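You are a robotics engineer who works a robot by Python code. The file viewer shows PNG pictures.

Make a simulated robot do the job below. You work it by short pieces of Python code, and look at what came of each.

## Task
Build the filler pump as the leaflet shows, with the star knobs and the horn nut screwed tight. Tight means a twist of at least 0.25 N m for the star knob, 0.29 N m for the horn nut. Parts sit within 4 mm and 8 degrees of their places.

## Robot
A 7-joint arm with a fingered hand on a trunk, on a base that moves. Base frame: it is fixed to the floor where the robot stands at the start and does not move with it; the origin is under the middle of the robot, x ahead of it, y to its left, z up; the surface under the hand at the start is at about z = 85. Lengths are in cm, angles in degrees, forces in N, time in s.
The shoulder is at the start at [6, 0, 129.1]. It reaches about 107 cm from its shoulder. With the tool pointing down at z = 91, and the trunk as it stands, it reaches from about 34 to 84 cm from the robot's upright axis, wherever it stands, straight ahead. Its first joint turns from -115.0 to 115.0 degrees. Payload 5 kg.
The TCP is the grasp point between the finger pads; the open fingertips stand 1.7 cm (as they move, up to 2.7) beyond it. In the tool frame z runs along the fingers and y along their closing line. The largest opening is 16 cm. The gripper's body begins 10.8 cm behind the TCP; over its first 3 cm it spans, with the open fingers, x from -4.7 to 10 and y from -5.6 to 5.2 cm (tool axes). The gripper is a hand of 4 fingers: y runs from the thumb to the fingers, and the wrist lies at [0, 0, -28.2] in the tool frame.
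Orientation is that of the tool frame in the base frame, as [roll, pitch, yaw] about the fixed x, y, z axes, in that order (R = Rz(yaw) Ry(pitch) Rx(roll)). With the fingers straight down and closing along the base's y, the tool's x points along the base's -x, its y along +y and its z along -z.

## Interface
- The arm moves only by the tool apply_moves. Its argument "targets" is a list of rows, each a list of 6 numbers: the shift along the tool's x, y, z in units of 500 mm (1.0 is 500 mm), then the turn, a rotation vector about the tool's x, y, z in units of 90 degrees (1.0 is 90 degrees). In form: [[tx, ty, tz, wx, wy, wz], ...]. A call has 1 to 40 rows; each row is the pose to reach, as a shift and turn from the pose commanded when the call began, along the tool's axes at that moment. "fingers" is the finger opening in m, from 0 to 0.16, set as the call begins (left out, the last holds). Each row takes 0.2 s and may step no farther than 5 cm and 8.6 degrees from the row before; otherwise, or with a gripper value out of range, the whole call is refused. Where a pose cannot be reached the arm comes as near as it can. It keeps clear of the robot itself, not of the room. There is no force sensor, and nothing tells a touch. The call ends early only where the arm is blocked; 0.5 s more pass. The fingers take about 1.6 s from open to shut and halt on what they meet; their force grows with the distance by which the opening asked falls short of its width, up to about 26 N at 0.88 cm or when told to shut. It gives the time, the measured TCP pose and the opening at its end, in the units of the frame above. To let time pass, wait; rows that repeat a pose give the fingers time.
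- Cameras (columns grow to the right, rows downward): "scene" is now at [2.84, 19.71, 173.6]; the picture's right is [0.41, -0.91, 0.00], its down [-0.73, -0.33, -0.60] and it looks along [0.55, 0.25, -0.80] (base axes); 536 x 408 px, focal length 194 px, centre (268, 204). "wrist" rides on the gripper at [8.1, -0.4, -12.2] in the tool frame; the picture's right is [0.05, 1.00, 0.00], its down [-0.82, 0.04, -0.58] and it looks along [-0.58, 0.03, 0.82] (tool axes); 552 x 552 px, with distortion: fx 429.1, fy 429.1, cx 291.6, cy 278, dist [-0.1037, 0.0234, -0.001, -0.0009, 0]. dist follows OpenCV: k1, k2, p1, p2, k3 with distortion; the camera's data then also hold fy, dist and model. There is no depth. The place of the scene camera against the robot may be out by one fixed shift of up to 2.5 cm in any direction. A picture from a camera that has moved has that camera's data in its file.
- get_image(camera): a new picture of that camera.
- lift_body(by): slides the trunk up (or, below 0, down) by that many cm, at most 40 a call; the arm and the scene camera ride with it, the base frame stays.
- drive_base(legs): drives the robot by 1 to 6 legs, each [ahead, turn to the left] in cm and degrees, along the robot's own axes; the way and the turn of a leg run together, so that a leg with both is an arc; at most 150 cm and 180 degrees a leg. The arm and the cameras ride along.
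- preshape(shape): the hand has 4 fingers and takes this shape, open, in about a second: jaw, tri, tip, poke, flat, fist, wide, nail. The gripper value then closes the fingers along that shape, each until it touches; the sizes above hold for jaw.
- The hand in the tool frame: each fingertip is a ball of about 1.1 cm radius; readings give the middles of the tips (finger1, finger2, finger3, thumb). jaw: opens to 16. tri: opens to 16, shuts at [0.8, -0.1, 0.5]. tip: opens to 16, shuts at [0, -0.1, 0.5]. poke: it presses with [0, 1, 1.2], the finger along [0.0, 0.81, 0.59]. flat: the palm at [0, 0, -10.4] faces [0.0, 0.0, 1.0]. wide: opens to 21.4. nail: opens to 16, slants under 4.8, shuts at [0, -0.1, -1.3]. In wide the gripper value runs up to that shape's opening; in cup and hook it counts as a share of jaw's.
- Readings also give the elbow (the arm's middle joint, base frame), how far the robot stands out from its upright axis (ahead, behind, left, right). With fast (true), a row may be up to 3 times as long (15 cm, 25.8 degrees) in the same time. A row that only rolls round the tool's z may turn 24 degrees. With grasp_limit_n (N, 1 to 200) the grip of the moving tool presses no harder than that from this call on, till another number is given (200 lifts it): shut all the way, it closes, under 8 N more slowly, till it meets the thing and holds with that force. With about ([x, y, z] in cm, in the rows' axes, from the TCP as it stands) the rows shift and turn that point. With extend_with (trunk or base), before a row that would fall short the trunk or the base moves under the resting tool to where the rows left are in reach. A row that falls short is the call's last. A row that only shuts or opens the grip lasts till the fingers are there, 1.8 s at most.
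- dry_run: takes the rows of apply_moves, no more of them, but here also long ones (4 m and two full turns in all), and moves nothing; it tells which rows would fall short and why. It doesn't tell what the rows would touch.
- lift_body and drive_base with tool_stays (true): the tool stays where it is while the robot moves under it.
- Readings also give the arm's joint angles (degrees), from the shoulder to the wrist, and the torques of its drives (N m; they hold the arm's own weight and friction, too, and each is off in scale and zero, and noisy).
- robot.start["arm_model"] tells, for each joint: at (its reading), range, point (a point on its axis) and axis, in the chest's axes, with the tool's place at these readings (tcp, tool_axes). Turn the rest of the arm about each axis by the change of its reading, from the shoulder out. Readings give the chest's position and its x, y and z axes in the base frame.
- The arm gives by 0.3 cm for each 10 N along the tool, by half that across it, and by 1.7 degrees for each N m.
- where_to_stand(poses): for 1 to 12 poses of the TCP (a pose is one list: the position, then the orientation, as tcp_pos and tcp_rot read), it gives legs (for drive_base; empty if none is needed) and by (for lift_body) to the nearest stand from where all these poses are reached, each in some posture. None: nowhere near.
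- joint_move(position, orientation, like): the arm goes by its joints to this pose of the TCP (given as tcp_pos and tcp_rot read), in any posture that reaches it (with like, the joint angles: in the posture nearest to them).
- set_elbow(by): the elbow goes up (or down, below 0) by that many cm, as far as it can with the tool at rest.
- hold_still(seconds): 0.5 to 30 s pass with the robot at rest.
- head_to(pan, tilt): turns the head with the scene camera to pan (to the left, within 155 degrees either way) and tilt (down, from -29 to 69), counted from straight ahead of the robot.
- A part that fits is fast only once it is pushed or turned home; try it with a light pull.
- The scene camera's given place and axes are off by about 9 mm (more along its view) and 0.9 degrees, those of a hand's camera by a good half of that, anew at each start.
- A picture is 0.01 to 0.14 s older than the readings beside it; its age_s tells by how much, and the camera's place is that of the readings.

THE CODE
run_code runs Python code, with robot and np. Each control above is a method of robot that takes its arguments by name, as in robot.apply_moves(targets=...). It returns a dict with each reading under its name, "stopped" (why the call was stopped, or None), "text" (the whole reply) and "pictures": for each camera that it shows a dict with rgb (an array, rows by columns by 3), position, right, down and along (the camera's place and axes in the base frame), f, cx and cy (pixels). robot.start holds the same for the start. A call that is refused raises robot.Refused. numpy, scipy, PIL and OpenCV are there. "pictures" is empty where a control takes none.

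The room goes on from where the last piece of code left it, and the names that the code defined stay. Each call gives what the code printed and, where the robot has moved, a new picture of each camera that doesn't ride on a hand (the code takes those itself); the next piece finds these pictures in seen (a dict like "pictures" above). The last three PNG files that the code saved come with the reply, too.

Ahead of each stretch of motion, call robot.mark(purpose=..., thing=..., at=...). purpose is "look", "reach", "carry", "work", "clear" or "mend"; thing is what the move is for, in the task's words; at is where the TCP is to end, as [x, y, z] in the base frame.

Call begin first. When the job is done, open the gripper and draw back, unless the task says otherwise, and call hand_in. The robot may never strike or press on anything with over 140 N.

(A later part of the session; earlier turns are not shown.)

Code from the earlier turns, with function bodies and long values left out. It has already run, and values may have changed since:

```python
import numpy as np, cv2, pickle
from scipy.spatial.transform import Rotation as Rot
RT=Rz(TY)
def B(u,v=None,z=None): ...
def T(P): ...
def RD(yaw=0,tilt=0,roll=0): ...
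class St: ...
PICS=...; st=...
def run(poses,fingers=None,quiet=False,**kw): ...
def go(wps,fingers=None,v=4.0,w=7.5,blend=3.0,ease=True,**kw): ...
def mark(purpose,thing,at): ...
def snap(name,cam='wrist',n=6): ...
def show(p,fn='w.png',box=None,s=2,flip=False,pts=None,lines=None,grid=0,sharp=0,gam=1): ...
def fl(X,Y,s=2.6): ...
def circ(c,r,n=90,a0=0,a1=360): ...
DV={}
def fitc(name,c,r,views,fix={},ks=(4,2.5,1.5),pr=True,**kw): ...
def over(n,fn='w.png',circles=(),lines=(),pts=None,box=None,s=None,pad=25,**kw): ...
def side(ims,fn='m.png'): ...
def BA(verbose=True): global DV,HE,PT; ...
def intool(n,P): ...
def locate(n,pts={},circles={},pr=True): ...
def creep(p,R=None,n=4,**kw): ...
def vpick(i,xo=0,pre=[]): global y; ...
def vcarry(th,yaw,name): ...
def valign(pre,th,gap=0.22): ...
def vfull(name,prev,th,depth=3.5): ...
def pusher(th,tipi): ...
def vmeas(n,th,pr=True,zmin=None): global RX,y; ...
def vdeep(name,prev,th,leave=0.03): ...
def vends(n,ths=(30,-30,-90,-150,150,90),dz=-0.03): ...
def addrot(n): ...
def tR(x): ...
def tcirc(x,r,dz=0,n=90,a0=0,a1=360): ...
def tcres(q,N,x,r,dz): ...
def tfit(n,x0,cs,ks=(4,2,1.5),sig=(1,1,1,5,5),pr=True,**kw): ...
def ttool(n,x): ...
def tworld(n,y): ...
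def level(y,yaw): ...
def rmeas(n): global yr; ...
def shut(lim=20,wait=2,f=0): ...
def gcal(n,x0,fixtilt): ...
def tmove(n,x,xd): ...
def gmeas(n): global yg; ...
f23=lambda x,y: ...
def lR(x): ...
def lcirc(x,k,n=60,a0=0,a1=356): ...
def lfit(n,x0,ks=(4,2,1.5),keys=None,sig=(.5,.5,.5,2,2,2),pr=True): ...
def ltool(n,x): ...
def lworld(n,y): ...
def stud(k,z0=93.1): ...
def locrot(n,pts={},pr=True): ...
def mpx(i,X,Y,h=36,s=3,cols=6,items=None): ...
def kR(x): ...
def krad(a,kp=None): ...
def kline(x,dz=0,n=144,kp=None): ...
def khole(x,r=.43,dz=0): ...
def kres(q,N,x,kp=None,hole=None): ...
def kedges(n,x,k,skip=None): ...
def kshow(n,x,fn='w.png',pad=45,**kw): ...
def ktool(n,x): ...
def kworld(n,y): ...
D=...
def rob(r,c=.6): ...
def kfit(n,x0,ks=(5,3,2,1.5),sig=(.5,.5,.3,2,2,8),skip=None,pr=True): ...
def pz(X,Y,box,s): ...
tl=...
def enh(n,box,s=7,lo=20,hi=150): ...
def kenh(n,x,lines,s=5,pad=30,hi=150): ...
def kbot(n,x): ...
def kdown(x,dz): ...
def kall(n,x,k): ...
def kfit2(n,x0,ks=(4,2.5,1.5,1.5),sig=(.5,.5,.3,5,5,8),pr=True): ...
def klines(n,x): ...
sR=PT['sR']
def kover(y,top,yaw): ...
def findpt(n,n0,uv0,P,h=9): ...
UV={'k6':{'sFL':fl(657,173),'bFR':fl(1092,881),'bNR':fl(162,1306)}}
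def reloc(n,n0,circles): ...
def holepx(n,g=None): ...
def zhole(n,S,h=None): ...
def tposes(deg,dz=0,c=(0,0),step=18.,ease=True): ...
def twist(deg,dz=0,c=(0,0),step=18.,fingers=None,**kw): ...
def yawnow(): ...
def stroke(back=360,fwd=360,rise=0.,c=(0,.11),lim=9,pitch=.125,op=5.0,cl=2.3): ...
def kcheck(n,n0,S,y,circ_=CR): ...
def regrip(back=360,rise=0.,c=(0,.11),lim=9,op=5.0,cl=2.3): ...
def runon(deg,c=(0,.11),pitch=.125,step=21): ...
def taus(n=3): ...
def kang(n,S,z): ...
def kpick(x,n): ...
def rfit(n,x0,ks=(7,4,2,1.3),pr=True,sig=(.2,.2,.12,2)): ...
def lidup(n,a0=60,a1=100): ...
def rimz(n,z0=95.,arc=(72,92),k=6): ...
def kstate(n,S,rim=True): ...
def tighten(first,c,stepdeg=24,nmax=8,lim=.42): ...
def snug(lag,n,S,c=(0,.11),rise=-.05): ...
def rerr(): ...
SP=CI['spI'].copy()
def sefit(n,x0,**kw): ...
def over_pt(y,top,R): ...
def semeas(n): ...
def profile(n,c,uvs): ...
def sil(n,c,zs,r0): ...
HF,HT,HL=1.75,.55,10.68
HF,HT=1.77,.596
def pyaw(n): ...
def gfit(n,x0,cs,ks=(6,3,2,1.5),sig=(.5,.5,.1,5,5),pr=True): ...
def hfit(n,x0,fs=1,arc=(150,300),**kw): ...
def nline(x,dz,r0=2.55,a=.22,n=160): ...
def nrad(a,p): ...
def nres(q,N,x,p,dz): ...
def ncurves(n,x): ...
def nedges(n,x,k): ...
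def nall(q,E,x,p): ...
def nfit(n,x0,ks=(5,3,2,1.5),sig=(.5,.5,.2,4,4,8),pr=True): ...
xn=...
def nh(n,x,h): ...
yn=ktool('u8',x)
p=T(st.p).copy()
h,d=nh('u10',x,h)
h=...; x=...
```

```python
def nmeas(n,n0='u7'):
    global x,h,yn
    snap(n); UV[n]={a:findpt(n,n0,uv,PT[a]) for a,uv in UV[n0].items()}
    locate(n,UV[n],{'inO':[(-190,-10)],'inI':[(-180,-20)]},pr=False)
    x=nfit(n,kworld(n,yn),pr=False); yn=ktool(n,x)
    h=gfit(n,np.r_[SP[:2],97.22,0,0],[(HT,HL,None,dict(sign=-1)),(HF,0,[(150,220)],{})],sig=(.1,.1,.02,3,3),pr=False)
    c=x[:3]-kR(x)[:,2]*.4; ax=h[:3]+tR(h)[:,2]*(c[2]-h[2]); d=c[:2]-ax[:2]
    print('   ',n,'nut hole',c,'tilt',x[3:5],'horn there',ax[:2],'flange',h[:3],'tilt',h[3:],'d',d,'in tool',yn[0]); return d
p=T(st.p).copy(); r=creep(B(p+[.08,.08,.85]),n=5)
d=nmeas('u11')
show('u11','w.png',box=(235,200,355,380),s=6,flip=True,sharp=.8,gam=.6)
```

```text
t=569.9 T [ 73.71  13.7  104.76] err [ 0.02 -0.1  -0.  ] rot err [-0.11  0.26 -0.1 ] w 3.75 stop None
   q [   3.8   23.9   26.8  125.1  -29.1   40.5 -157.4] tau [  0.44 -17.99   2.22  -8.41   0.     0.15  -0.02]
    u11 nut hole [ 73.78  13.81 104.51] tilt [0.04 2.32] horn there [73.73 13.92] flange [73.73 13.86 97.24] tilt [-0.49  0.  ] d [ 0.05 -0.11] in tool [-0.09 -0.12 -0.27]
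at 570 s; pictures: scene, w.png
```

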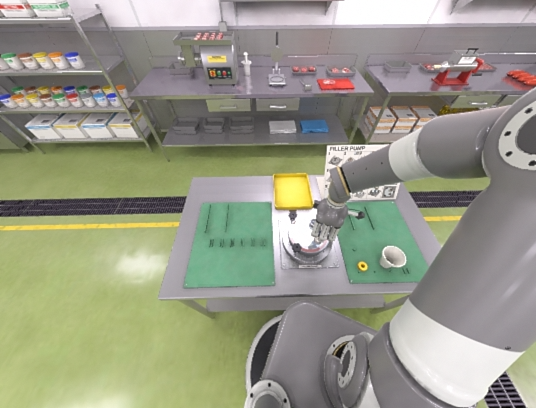

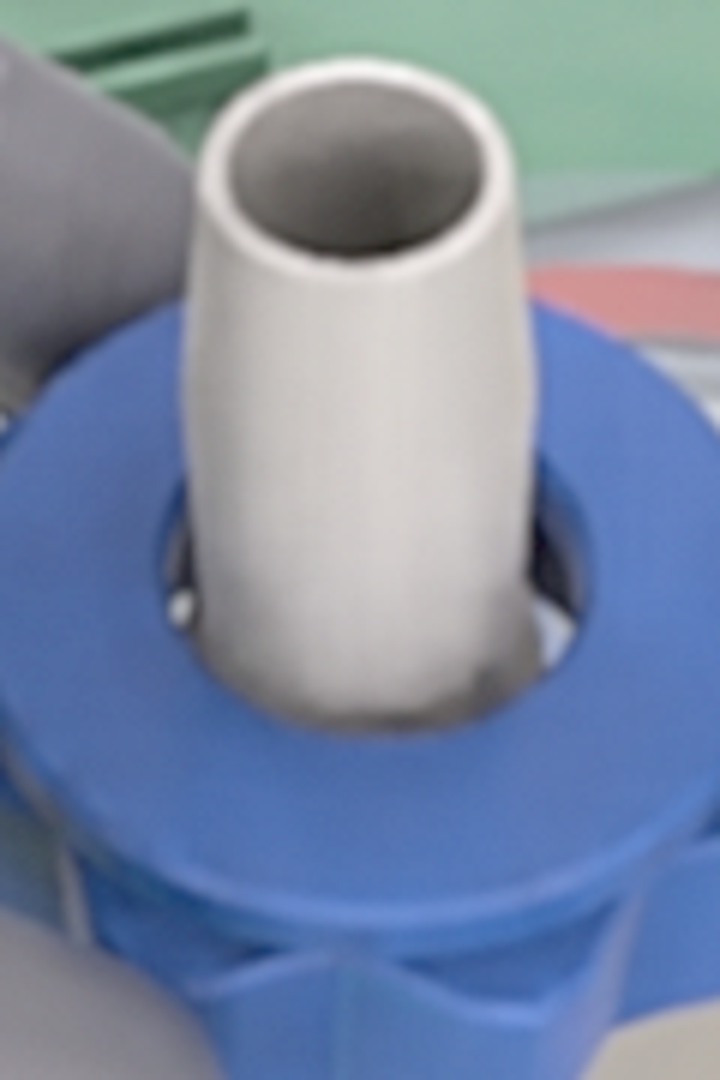

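```python
p=T(st.p).copy(); r=creep(B(p+[-.08,.04,-.25]),n=5)
d=nmeas('u12'); Rt=RT.T@st.R; print('in tool axes',np.r_[d,0]@Rt)
show('u12','w.png',box=(235,200,355,380),s=6,flip=True,sharp=.8,gam=.6)
```

```text
t=571.2 T [ 73.52  13.94 104.35] err [-0.09  0.1  -0.16] rot err [-0.11  0.26 -0.1 ] w 3.75 stop None
   q [   1.9   23.9   24.9  125.3  -27.9   39.7 -157.8] tau [  1.08 -17.86   1.4   -8.37   0.01  -0.01  -0.07]
    u12 nut hole [ 73.64  13.93 104.34] tilt [0.12 2.52] horn there [73.71 13.93] flange [73.7  13.85 97.25] tilt [-0.65  0.09] d [-0.07  0.01] in tool [-0.09 -0.12 -0.27]
in tool axes [0.02 0.07 0.  ]
at 571 s; pictures: scene, w.png
```

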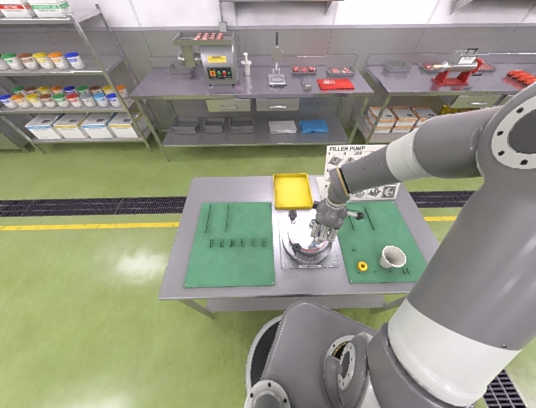

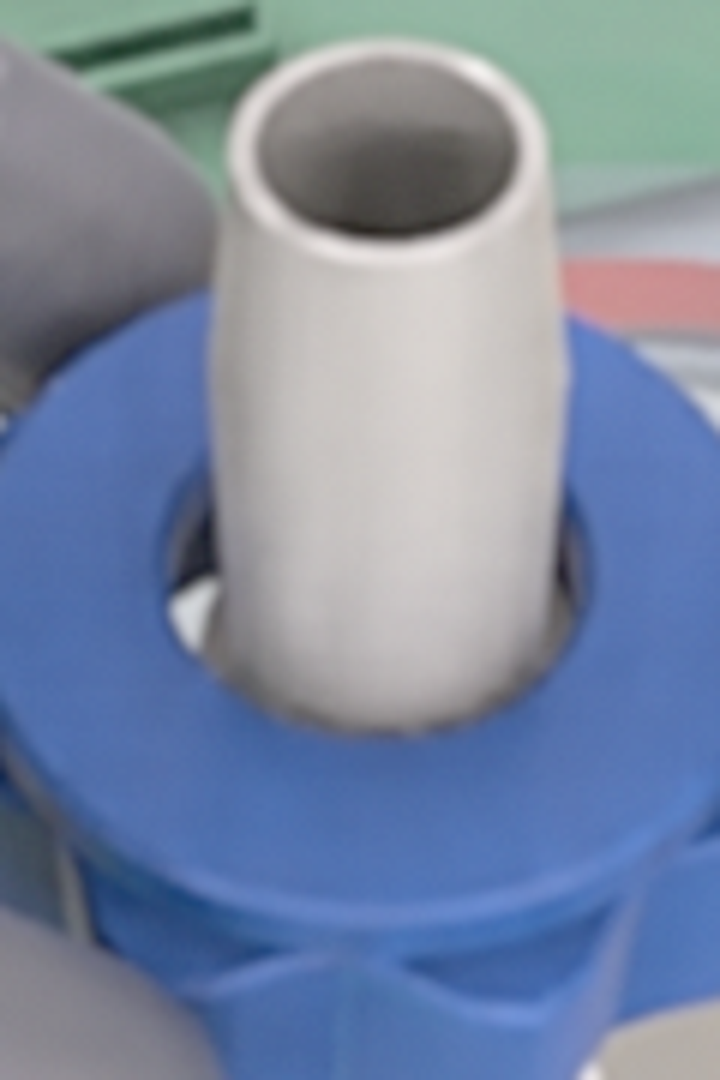

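```python
p=T(st.p).copy(); r=creep(B(p+[.02,-.03,-.55]),n=6)
d=nmeas('u13'); print('in tool axes',np.r_[d,0]@Rt)
show('u13','w.png',box=(235,200,355,380),s=6,flip=True,sharp=.8,gam=.6)
```

```text
t=572.5 T [ 73.71  13.71 104.18] err [ 0.09 -0.1   0.22] rot err [-0.22 -0.02  0.  ] w 3.74 stop None
   q [   1.8   24.1   24.7  125.3  -28.2   39.1 -157.3] tau [  0.4  -14.35   1.34  -6.02  -0.07   0.11   0.01]
    u13 nut hole [ 73.64  13.93 104.23] tilt [-1.05  1.17] horn there [73.75 13.9 ] flange [73.7  13.86 97.26] tilt [-0.31  0.43] d [-0.11  0.04] in tool [-0.1  -0.07 -0.35]
in tool axes [0.01 0.12 0.  ]
at 573 s; pictures: scene, w.png
```

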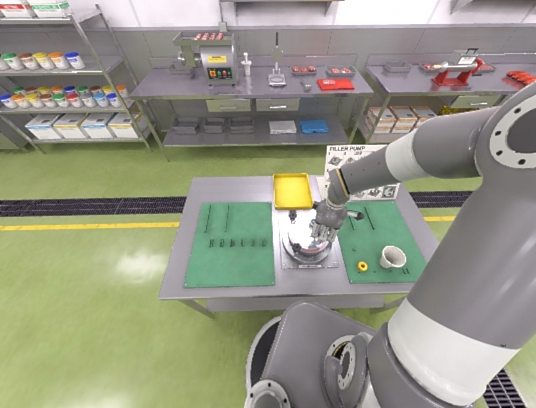

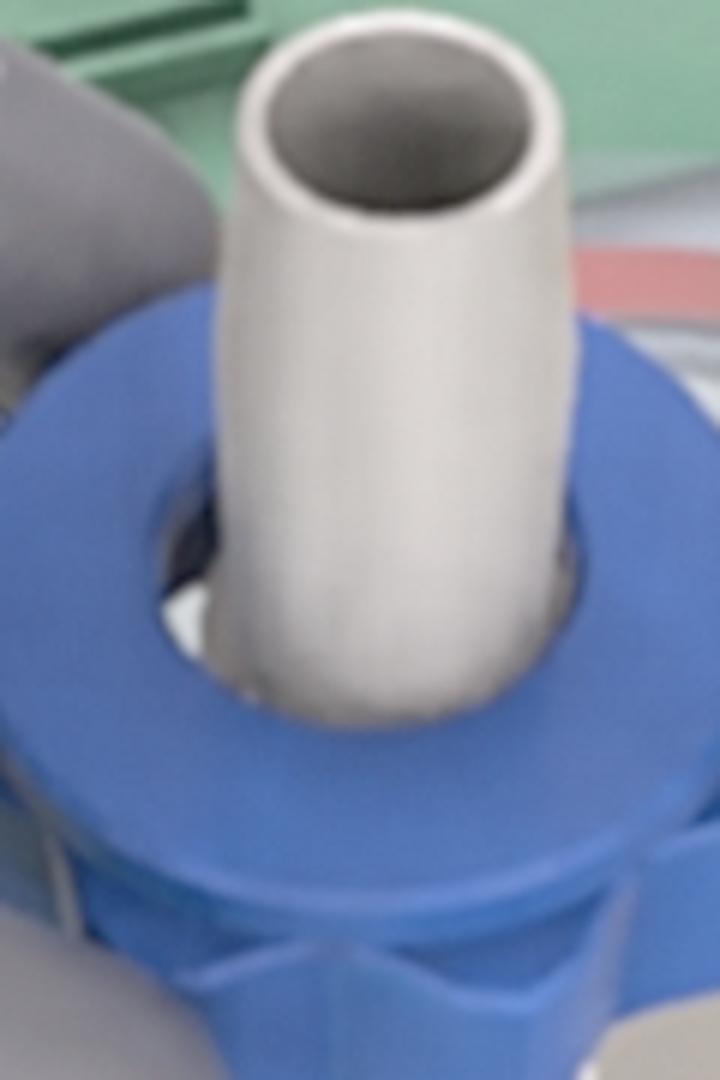

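```python
cpt=np.array([-.1,-.08,.08]); Rl=RD(68); c0=st.p+st.R@cpt; ey=Rl[:,1].copy(); R2=RD(68,0,-6.5)
def at(c,R): return (c-R@cpt,R)
c1=c0+[0,0,.30]; c2=c1-.36*ey
P=[at(c0+[0,0,.3*a],RD(68,0,-6.5*b)) for a,b in ((.5,.12),(.9,.4),(1,.72),(1,.94),(1,1))]+[at(c1-.36*a*ey,R2) for a in (.2,.55,.85,1)]
r=run(P)
d=nmeas('u14'); print('in tool axes',np.r_[d,0]@Rt)
show('u14','w.png',box=(235,200,355,380),s=6,flip=True,sharp=.8,gam=.6)
```

```text
t=574.5 T [ 73.95  13.62 104.27] err [-0.01 -0.06  0.02] rot err [-0.  -0.   0.2] w 3.69 stop None
   q [  -1.1   21.1   22.1  130.1  -30.7   29.9 -149.2] tau [ -0.34 -16.83   0.97  -7.87  -0.15  -0.05   0.08]
    u14 nut hole [ 73.97  13.76 104.06] tilt [-2.41 -4.23] horn there [73.93 13.91] flange [73.75 13.85 97.24] tilt [-0.5  1.5] d [ 0.04 -0.15] in tool [-0.07 -0.09 -0.31]
in tool axes [ 0.12 -0.09  0.  ]
at 575 s; pictures: scene, w.png
```

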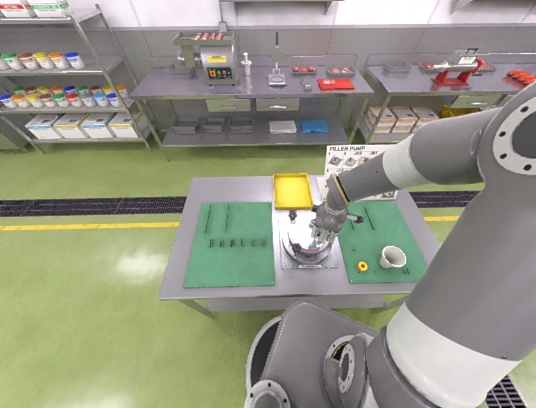

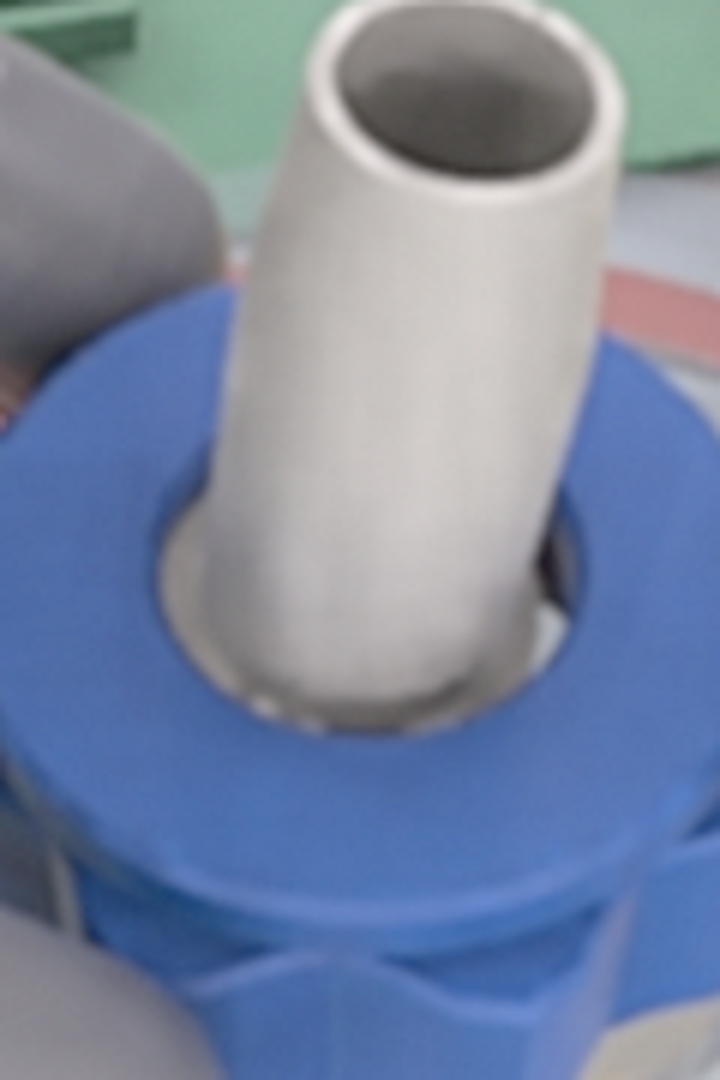

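```python
ex=Rl[:,0].copy(); c2=st.p+st.R@cpt
P=[at(c2+[0,0,-dz]-.06*a*ex+s*ey,RD(68,0,ro)) for dz,a,s,ro in ((.08,.4,0,-6.5),(.22,1,0,-6.3),(.38,1,.02,-5.2),(.52,1,.08,-3.5),(.64,1,.16,-2),(.7,1,.2,-1.2))]
r=run(P)
d=nmeas('u15'); print('in tool axes',np.r_[d,0]@Rt)
show('u15','w.png',box=(235,200,355,380),s=6,flip=True,sharp=.8,gam=.6)
```

```text
t=576.1 T [ 73.87  13.86 103.41] err [ 0.08  0.05 -0.15] rot err [-0.09  0.04  0.3 ] w 3.74 stop None
   q [   1.    24.8   24.1  126.   -29.3   36.7 -155. ] tau [  0.21 -17.94   1.69  -8.01   0.11  -0.16  -0.07]
    u15 nut hole [ 73.87  13.9  103.25] tilt [-0.95  1.68] horn there [73.84 13.99] flange [73.76 13.84 97.25] tilt [-1.41  0.82] d [ 0.03 -0.09] in tool [-0.1  -0.09 -0.26]
in tool axes [ 0.07 -0.06  0.  ]
at 576 s; pictures: scene, w.png
```

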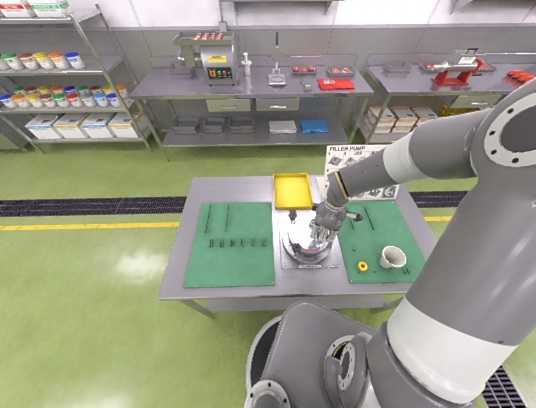

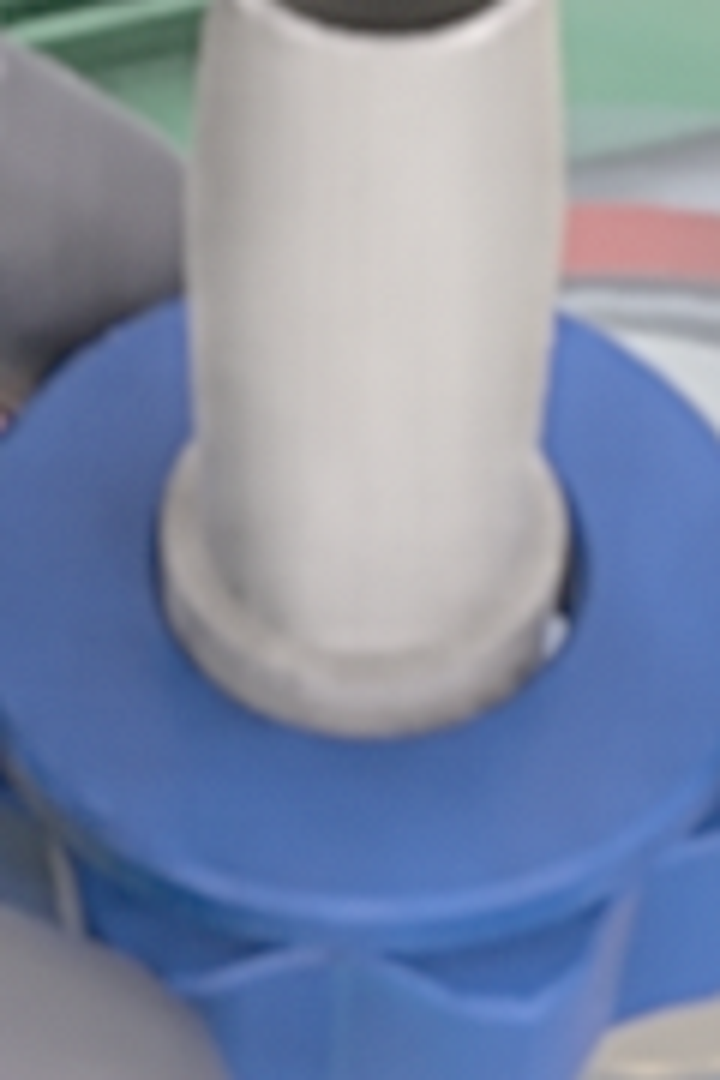

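```python
c=fitc('tmp',[xn[0],xn[1],85.47],1.9,{'u2':[(-105,-45)]},fix={'u':xn[0],'v':xn[1],'z':85.47},ks=(6,3,1.5),ch=(0,-1,1))
mark('carry','horn nut',B(SP[0],SP[1],98.3))
tl=x[3:5]-[.4,-.5]; D=Rot.from_rotvec([-tl[0],-tl[1],0],degrees=True).as_matrix(); R3=RT@D@RT.T@st.R
c3_=st.p+st.R@cpt+B(-.06,-.05,0); c3_[2]-=x[2]-100.55
r=go([at(c3_+[0,0,1.8],R3),at(c3_,R3)],v=.8)
snap('u16'); UV['u16']={a:findpt('u16','u7',uv,PT[a]) for a,uv in UV['u7'].items() if a!='mLfl'}
locrot('u16',UV['u16']); x=nfit('u16',kworld('u16',yn)); yn=ktool('u16',x); print(yn[0],x[:2]-SP[:2],(x[:3]-2.85*kR(x)[:,2])[:2]-SP[:2],r['fingertips'])
over('u16','w.png',lines=ncurves('u16',x)+[circ([SP[0],SP[1],94.25],1.78)],pts=[PT['bFR'],PT['kFL']],box=(0,0,552,552),s=2.6,sharp=.7)
```

```text
Traceback (most recent call last):
  File "code204", line 1, in <module>
    c=fitc('tmp',[xn[0],xn[1],85.47],1.9,{'u2':[(-105,-45)]},fix={'u':xn[0],'v':xn[1],'z':85.47},ks=(6,3,1.5),ch=(0,-1,1))
ValueError: need at least one array to concatenate
at 576 s; pictures: none, as the robot has not moved
```

```python
mark('carry','horn nut',B(SP[0],SP[1],98.3))
tl=x[3:5]-[.4,-.5]; D=Rot.from_rotvec([-tl[0],-tl[1],0],degrees=True).as_matrix(); R3=RT@D@RT.T@st.R
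c3_=st.p+st.R@cpt+B(-.06,-.05,0); c3_[2]-=x[2]-100.55
r=go([at(c3_+[0,0,1.8],R3),at(c3_,R3)],v=.8,w=1.5)
snap('u16')
locrot('u16'); x=nfit('u16',kworld('u16',yn)); yn=ktool('u16',x); print(yn[0],x[:2]-SP[:2],(x[:3]-2.85*kR(x)[:,2])[:2]-SP[:2],r['fingertips'])
over('u16','w.png',lines=ncurves('u16',x)+[circ([SP[0],SP[1],94.25],1.78)],pts=[PT['bFR'],PT['kFL']],box=(0,0,552,552),s=2.6,sharp=.7)
over('u2','w2.png',lines=[circ([xn[0],xn[1],85.47],rr) for rr in(1.8,2.0)],pad=10,sharp=.7,gam=.5)
```

```text
t=577.6 T [ 73.78  13.72 100.38] err [ 0.05 -0.03 -0.08] rot err [ 0.02  0.23 -0.22] w 3.74 stop None
   q [   1.1   27.9   22.6  127.9  -29.3   28.4 -151.6] tau [ -0.05 -19.86   2.09  -6.57  -0.1   -0.11  -0.01]
dv u16 [-0.06 -0.12  0.06  0.   -0.    0.04]
nut u16 [73.796, 13.759, 100.755, 0.705, -0.486, 134.2] [(74, 0.43), (38, 0.85), (35, 0.16)]
[-0.08 -0.09 -0.29] [-0.01 -0.13] [ 0.01 -0.09] [[2.99, 1.51, 0.59], [-0.01, 3.34, 0.63], [-3.01, 1.95, 0.65], [-0.07, -3.66, 0.36]]
at 578 s; pictures: scene, w.png, w2.png
```

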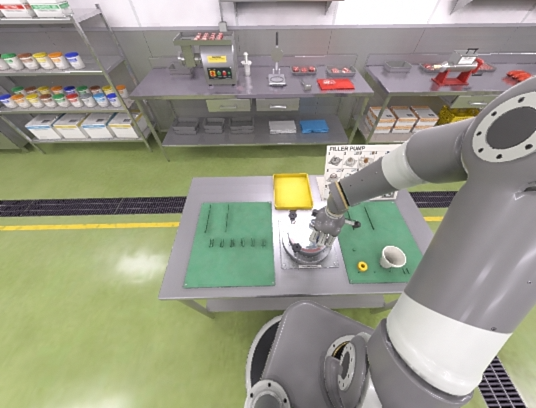

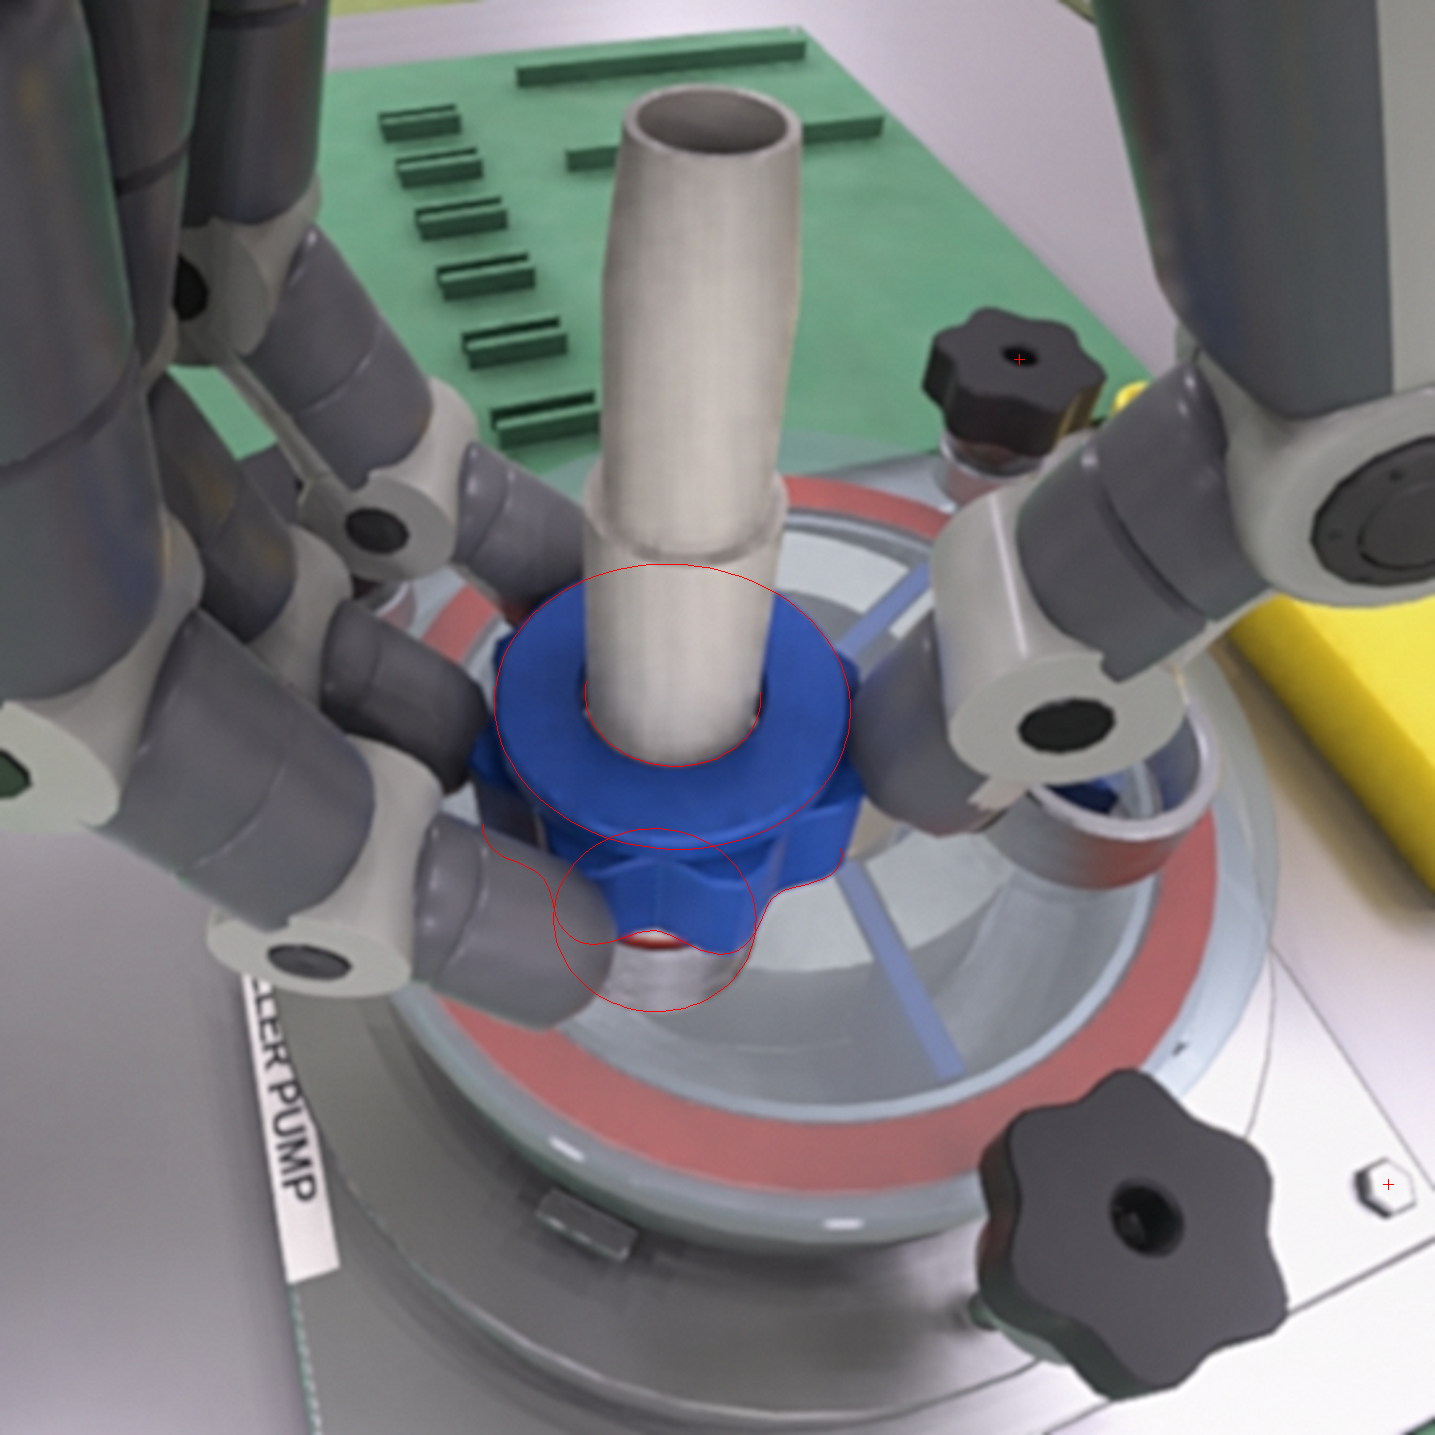

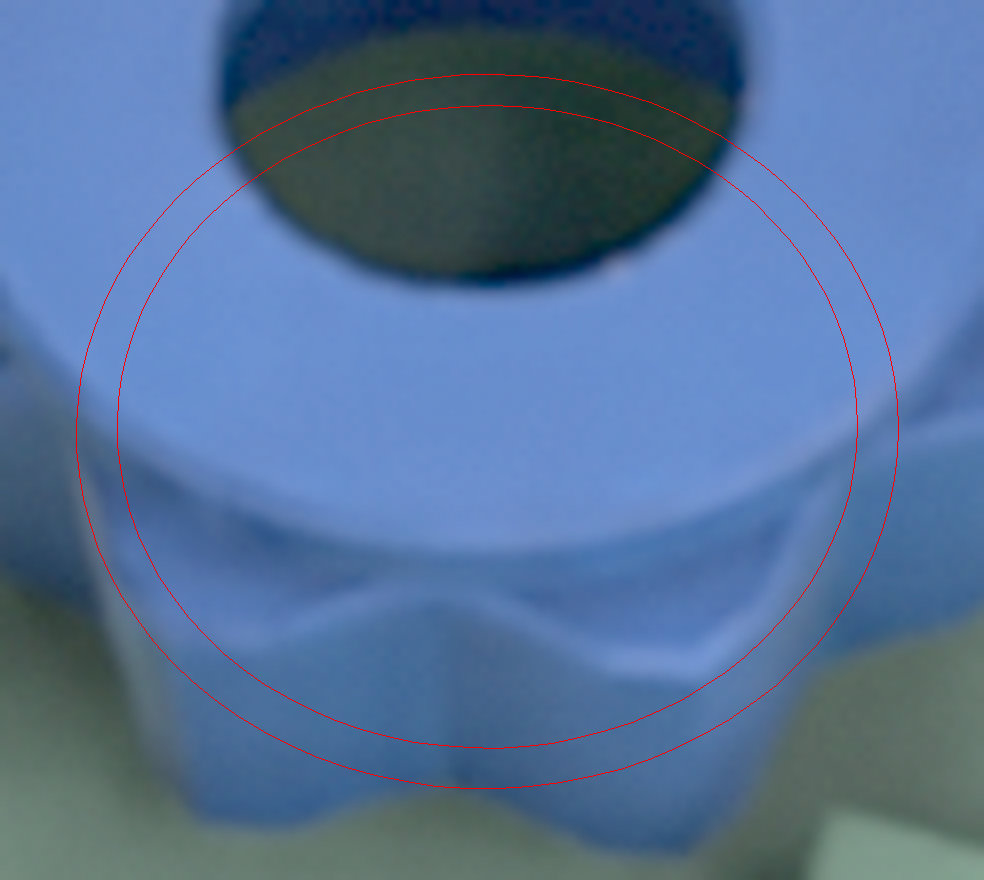

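```python
def ndown(n,dz,du=0,dv=0,nr=5):
    global x,yn
    p=T(st.p).copy(); r=creep(B(p+[du,dv,-dz]),n=nr)
    snap(n); locrot(n,pr=False); x=nfit(n,kworld(n,yn)); y=ktool(n,x); print('   in tool',y[0],'offset',x[:2]-SP[:2],r['fingertips'])
    e=r['tcp_pos'][2]-st.p[2]; ok=e<.17 and abs(y[0][2]-yn[0][2])<.08; return ok
ok=ndown('u17',1.45,0,.06,7)
if ok: ok=ndown('u18',.6,0,0,4)
n='u18' if 'u18' in PICS else 'u17'
over(n,'w.png',lines=ncurves(n,x)+[circ([SP[0],SP[1],94.25],1.78)],box=(0,0,552,552),s=2.6,sharp=.7)
```

```text
t=579.3 T [73.72 13.81 98.93] err [-0.01 -0.   -0.08] rot err [ 0.02  0.23 -0.22] w 3.74 stop None
   q [  -0.3   29.9   21.   127.8  -30.4   26.3 -149.5] tau [ -0.43 -18.96   2.17  -7.26   0.08  -0.38   0.11]
nut u17 [73.807, 13.782, 99.211, 0.57, -0.756, 134.101] [(67, 0.26), (36, 0.8), (35, 0.15)]
   in tool [-0.08 -0.09 -0.3 ] offset [-0.  -0.1] [[2.99, 1.51, 0.59], [-0.01, 3.34, 0.63], [-3.01, 1.95, 0.65], [-0.07, -3.66, 0.36]]
t=580.3 T [73.65 13.66 98.53] err [-0.08 -0.15  0.12] rot err [-0.13  0.39 -0.22] w 3.75 stop None
   q [  -0.8   30.5   20.5  127.7  -30.8   25.9 -148.9] tau [ -1.28 -15.08   2.51  -5.22   0.03  -0.91  -0.08]
nut u18 [73.714, 13.631, 98.865, 0.887, -0.018, 133.495] [(69, 0.28), (40, 0.88), (34, 0.15)]
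   in tool [-0.02 -0.09 -0.33] offset [-0.1  -0.25] [[2.99, 1.51, 0.59], [0.01, 3.28, 0.64], [-2.99, 1.91, 0.43], [-0.07, -3.66, 0.36]]
at 580 s; pictures: scene, w.png
```

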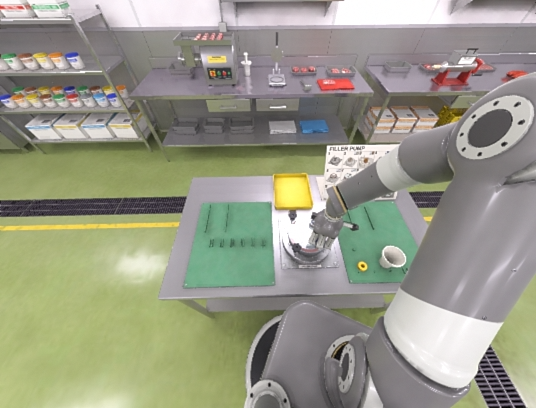

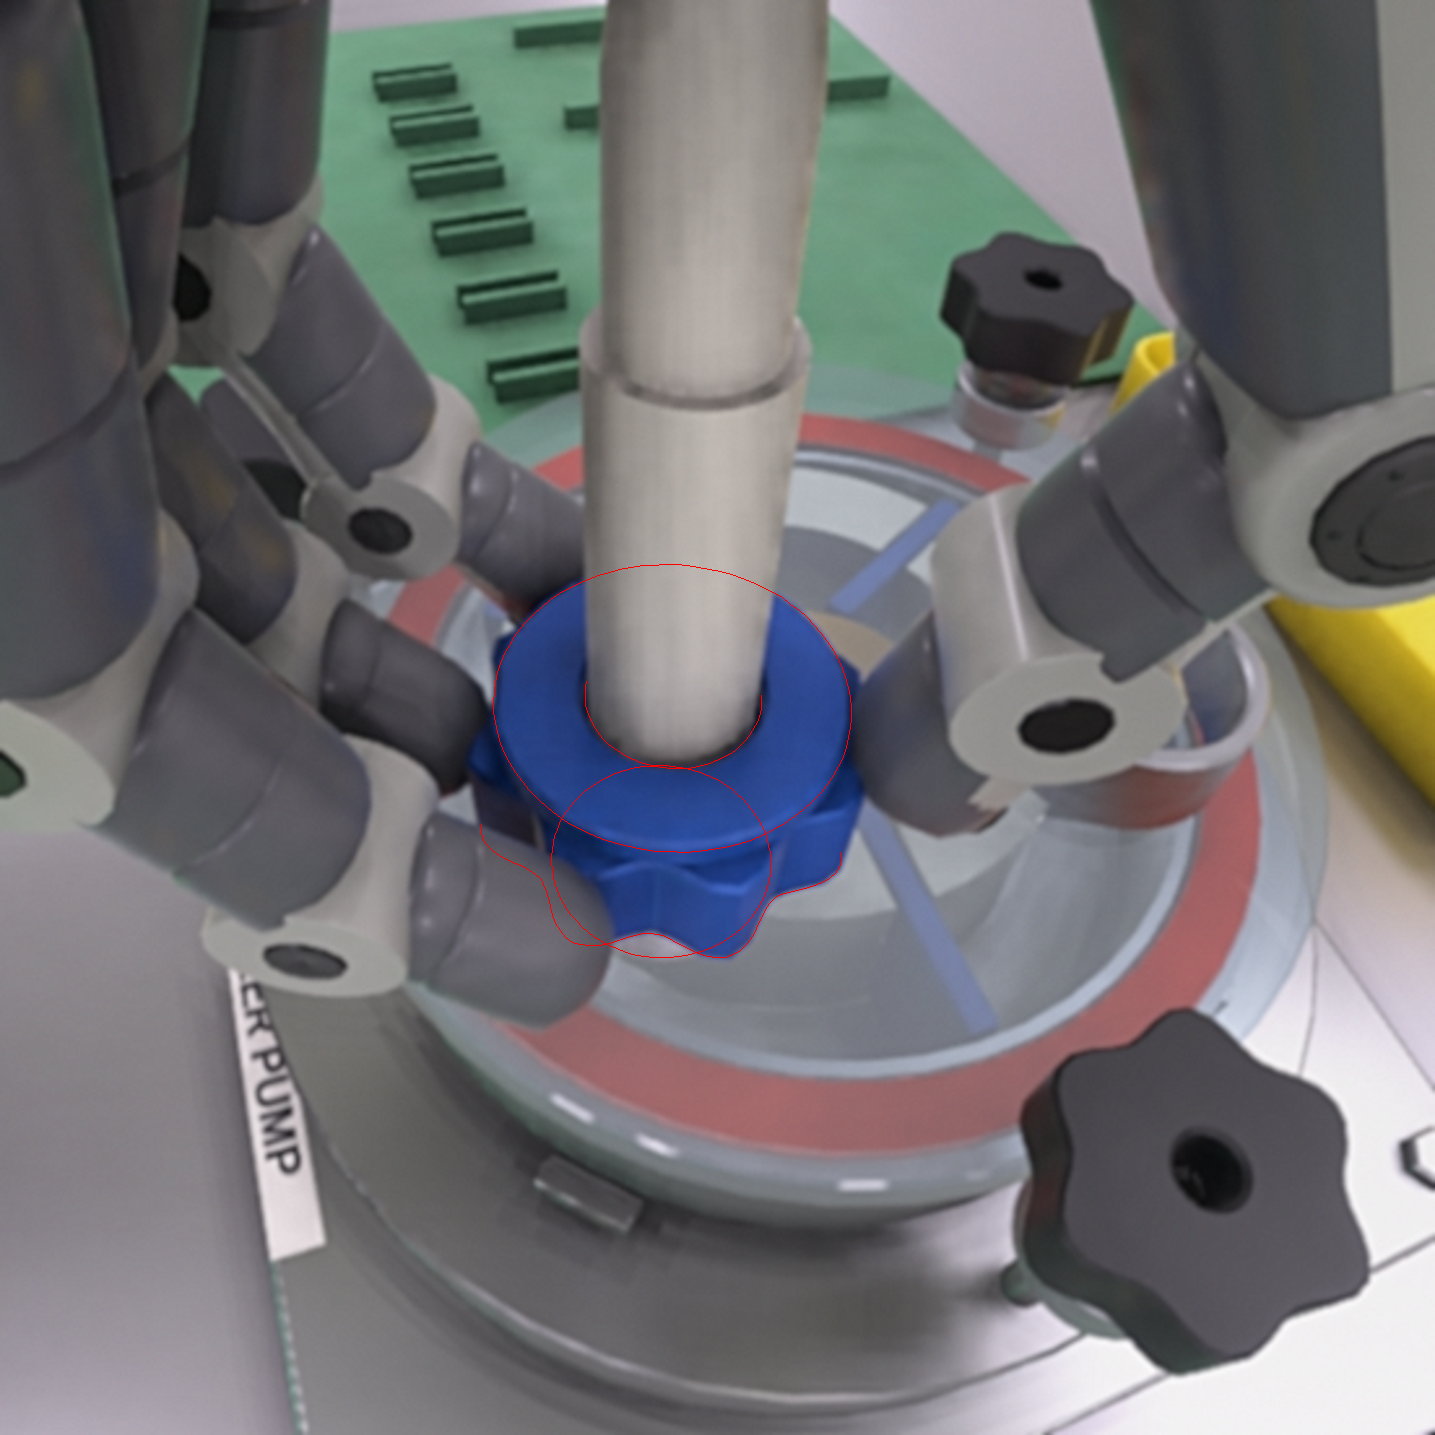

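```python
p=T(st.p).copy()
r=run([(B(p+d),st.R) for d in ([.01,.02,.1],[.03,.07,.17],[.05,.12,.15],[.06,.15,.05],[.06,.16,-.08],[.06,.16,-.15])])
snap('u19'); locrot('u19',pr=False); x=nfit('u19',kworld('u19',yn)); y=ktool('u19',x); print('   in tool',y[0],'offset',x[:2]-SP[:2],r['fingertips'])
side([over(n,None,lines=[circ([SP[0],SP[1],94.25],1.78)],box=(190,150,400,450),s=3,sharp=.7,gam=.8) for n in('u17','u18','u19')])
```

```text
t=581.6 T [73.65 13.68 98.53] err [-0.14 -0.3   0.27] rot err [-0.13  0.39 -0.32] w 3.76 stop None
   q [  -1.    30.5   20.4  127.6  -30.9   26.1 -148.7] tau [ -3.84 -16.11   4.6   -4.92   0.69  -1.19   0.02]
nut u19 [73.709, 13.61, 98.893, 0.902, 0.022, 133.477] [(66, 0.24), (40, 1.04), (34, 0.11)]
   in tool [-0.   -0.1  -0.38] offset [-0.1  -0.28] [[2.99, 1.51, 0.59], [0.01, 3.28, 0.64], [-2.99, 1.91, 0.43], [-0.07, -3.66, 0.36]]
at 582 s; pictures: scene, m.png
```

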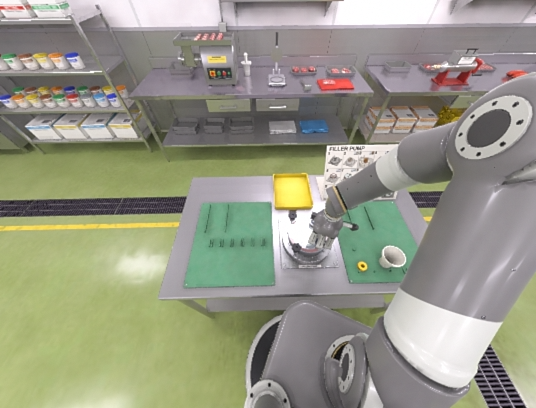

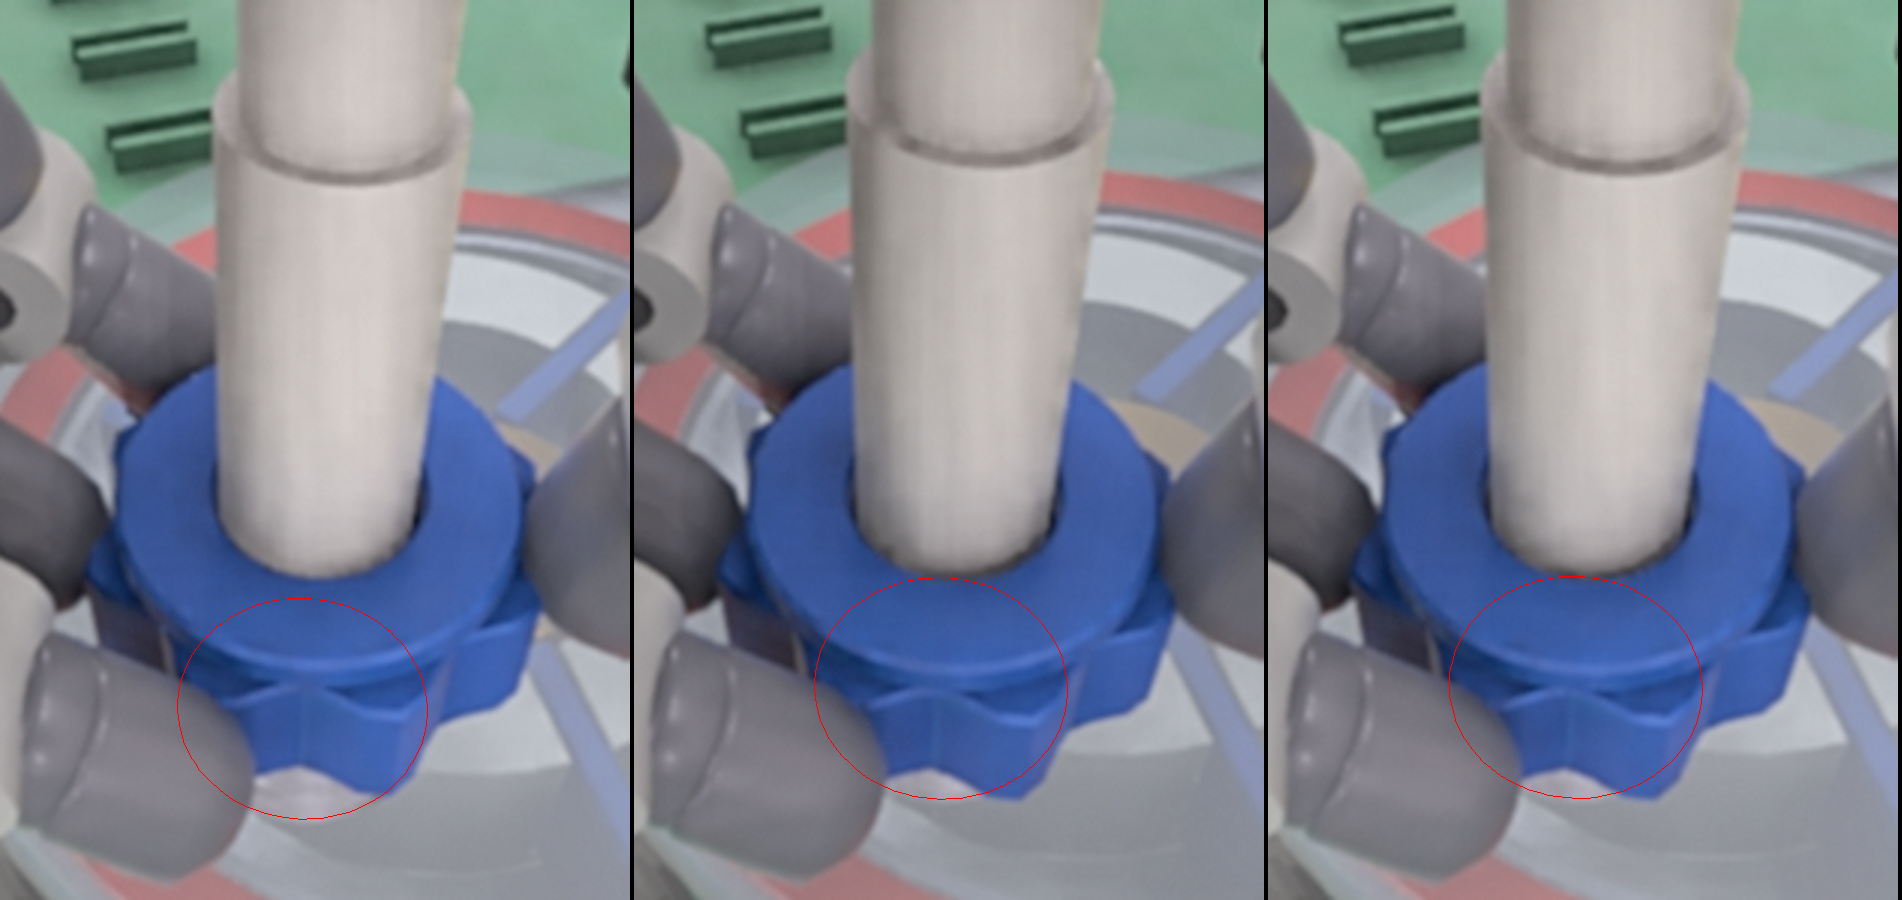

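```python
ims=[]
for n in ('u16','u17','u18','u19'):
    c=fitc('st'+n,[73.8,13.85,103.97],1.1,{n:[(68+100,68+260)]},fix={'z':103.97,'r':1.1},ks=(4,2,1.5),pr=False)
    s_=sil(n,SP,[99.6,100.5,101.5,102.5,103.5],1.1)
    b=fitc('tmp',[SP[0],SP[1],94.22],1.8,{n:[(230,262)]},fix={'z':94.22,'r':1.8},ks=(3,2),pr=False,thr=1.5)
    print(n,'step',c[:2]-SP[:2],'tube side offsets',(s_[:,1]+s_[:,2])/2,'width',(s_[:,1]-s_[:,2])/2,'DV',DV[n])
    ims.append(over(n,None,circles=['st'+n],pad=12,s=3.6,sharp=.7))
side(ims)
```

```text
u16 step [0.04 0.05] tube side offsets [-0.   -0.02 -0.02 -0.02 -0.04] width [0.99 1.1  1.1  1.1  1.06] DV [-0.06 -0.12  0.06  0.   -0.    0.04]
u17 step [0.01 0.05] tube side offsets [0.   0.01 0.01 0.01 0.01] width [1.09 1.09 1.08 1.07 1.07] DV [-0.01  0.03  0.1   0.03  0.02  0.02]
u18 step [-0.02  0.  ] tube side offsets [0.01 0.01  nan 0.01 0.01] width [1.1  1.1   nan 1.08 1.1 ] DV [ 0.09 -0.03  0.   -0.01  0.    0.04]
u19 step [-0.04 -0.1 ] tube side offsets [-0.    0.    0.   -0.01 -0.  ] width [1.11 1.11 1.11 1.1  1.12] DV [ 0.09 -0.04 -0.01 -0.01  0.03  0.08]
at 582 s; pictures: m.png
```

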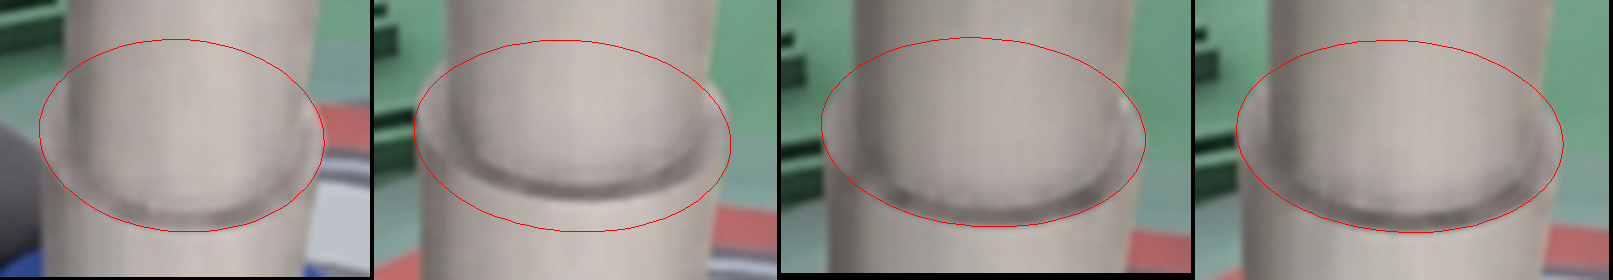

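```python
cs=[intool(n,[SP[0],SP[1],98.6]) for n in('u18','u19')]; print(cs)
p=T(st.p).copy(); pm=T(st.last['tcp_pos'])
mark('work','horn nut',B(SP[0],SP[1],97.7))
CN=(-.2,-.07)
st0=st.p.copy()
tgt=B(pm[0]+.03,pm[1]+.05,p[2]+.05)
P=tposes(180,-.1,CN,step=15)
P=[(pp+(tgt-st0)*min(1,(i+1)/2),RR) for i,(pp,RR) in enumerate(P)]
try: r=run(P)
except robot.Refused as e: print(e); r=run(P,fast=True)
print(r['fingertips'])
snap('u20'); locrot('u20'); x=nfit('u20',kworld('u20',yn),ks=(7,4,2,1.5)); print(ktool('u20',x),x[:2]-SP[:2])
over('u20','w.png',lines=ncurves('u20',x)+[circ([SP[0],SP[1],94.25],1.78)],box=(0,0,552,552),s=2.6,sharp=.7)
```

```text
[array([-0.28, -0.07, -0.06]), array([-0.29, -0.08, -0.07])]
t=584.7 T [74.1  13.98 98.33] err [ 0.13 -0.07  0.12] rot err [-0.19 -0.37 -0.21] w 3.77 stop None
   q [-44.8  34.7 -26.9 122.2  17.1  37.  -14.2] tau [ -0.02 -16.96  -2.46  -4.63  -0.08   0.21  -0.02]
[[3.02, 1.39, 0.65], [0.05, 3.35, 0.67], [-2.97, 1.86, 0.57], [-0.07, -3.66, 0.36]]
dv u20 [-0.07 -0.05  0.03  0.01  0.    0.03]
nut u20 [73.905, 14.103, 98.732, -0.603, 0.122, -46.03] [(74, 0.33), (38, 0.88), (34, 0.14)]
(array([-0.06, -0.09, -0.38]), array([[-0.41,  0.91, -0.02],
       [ 0.91,  0.4 , -0.04],
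       [-0.03, -0.04, -1.  ]])) [0.1  0.22]
at 585 s; pictures: scene, w.png
```

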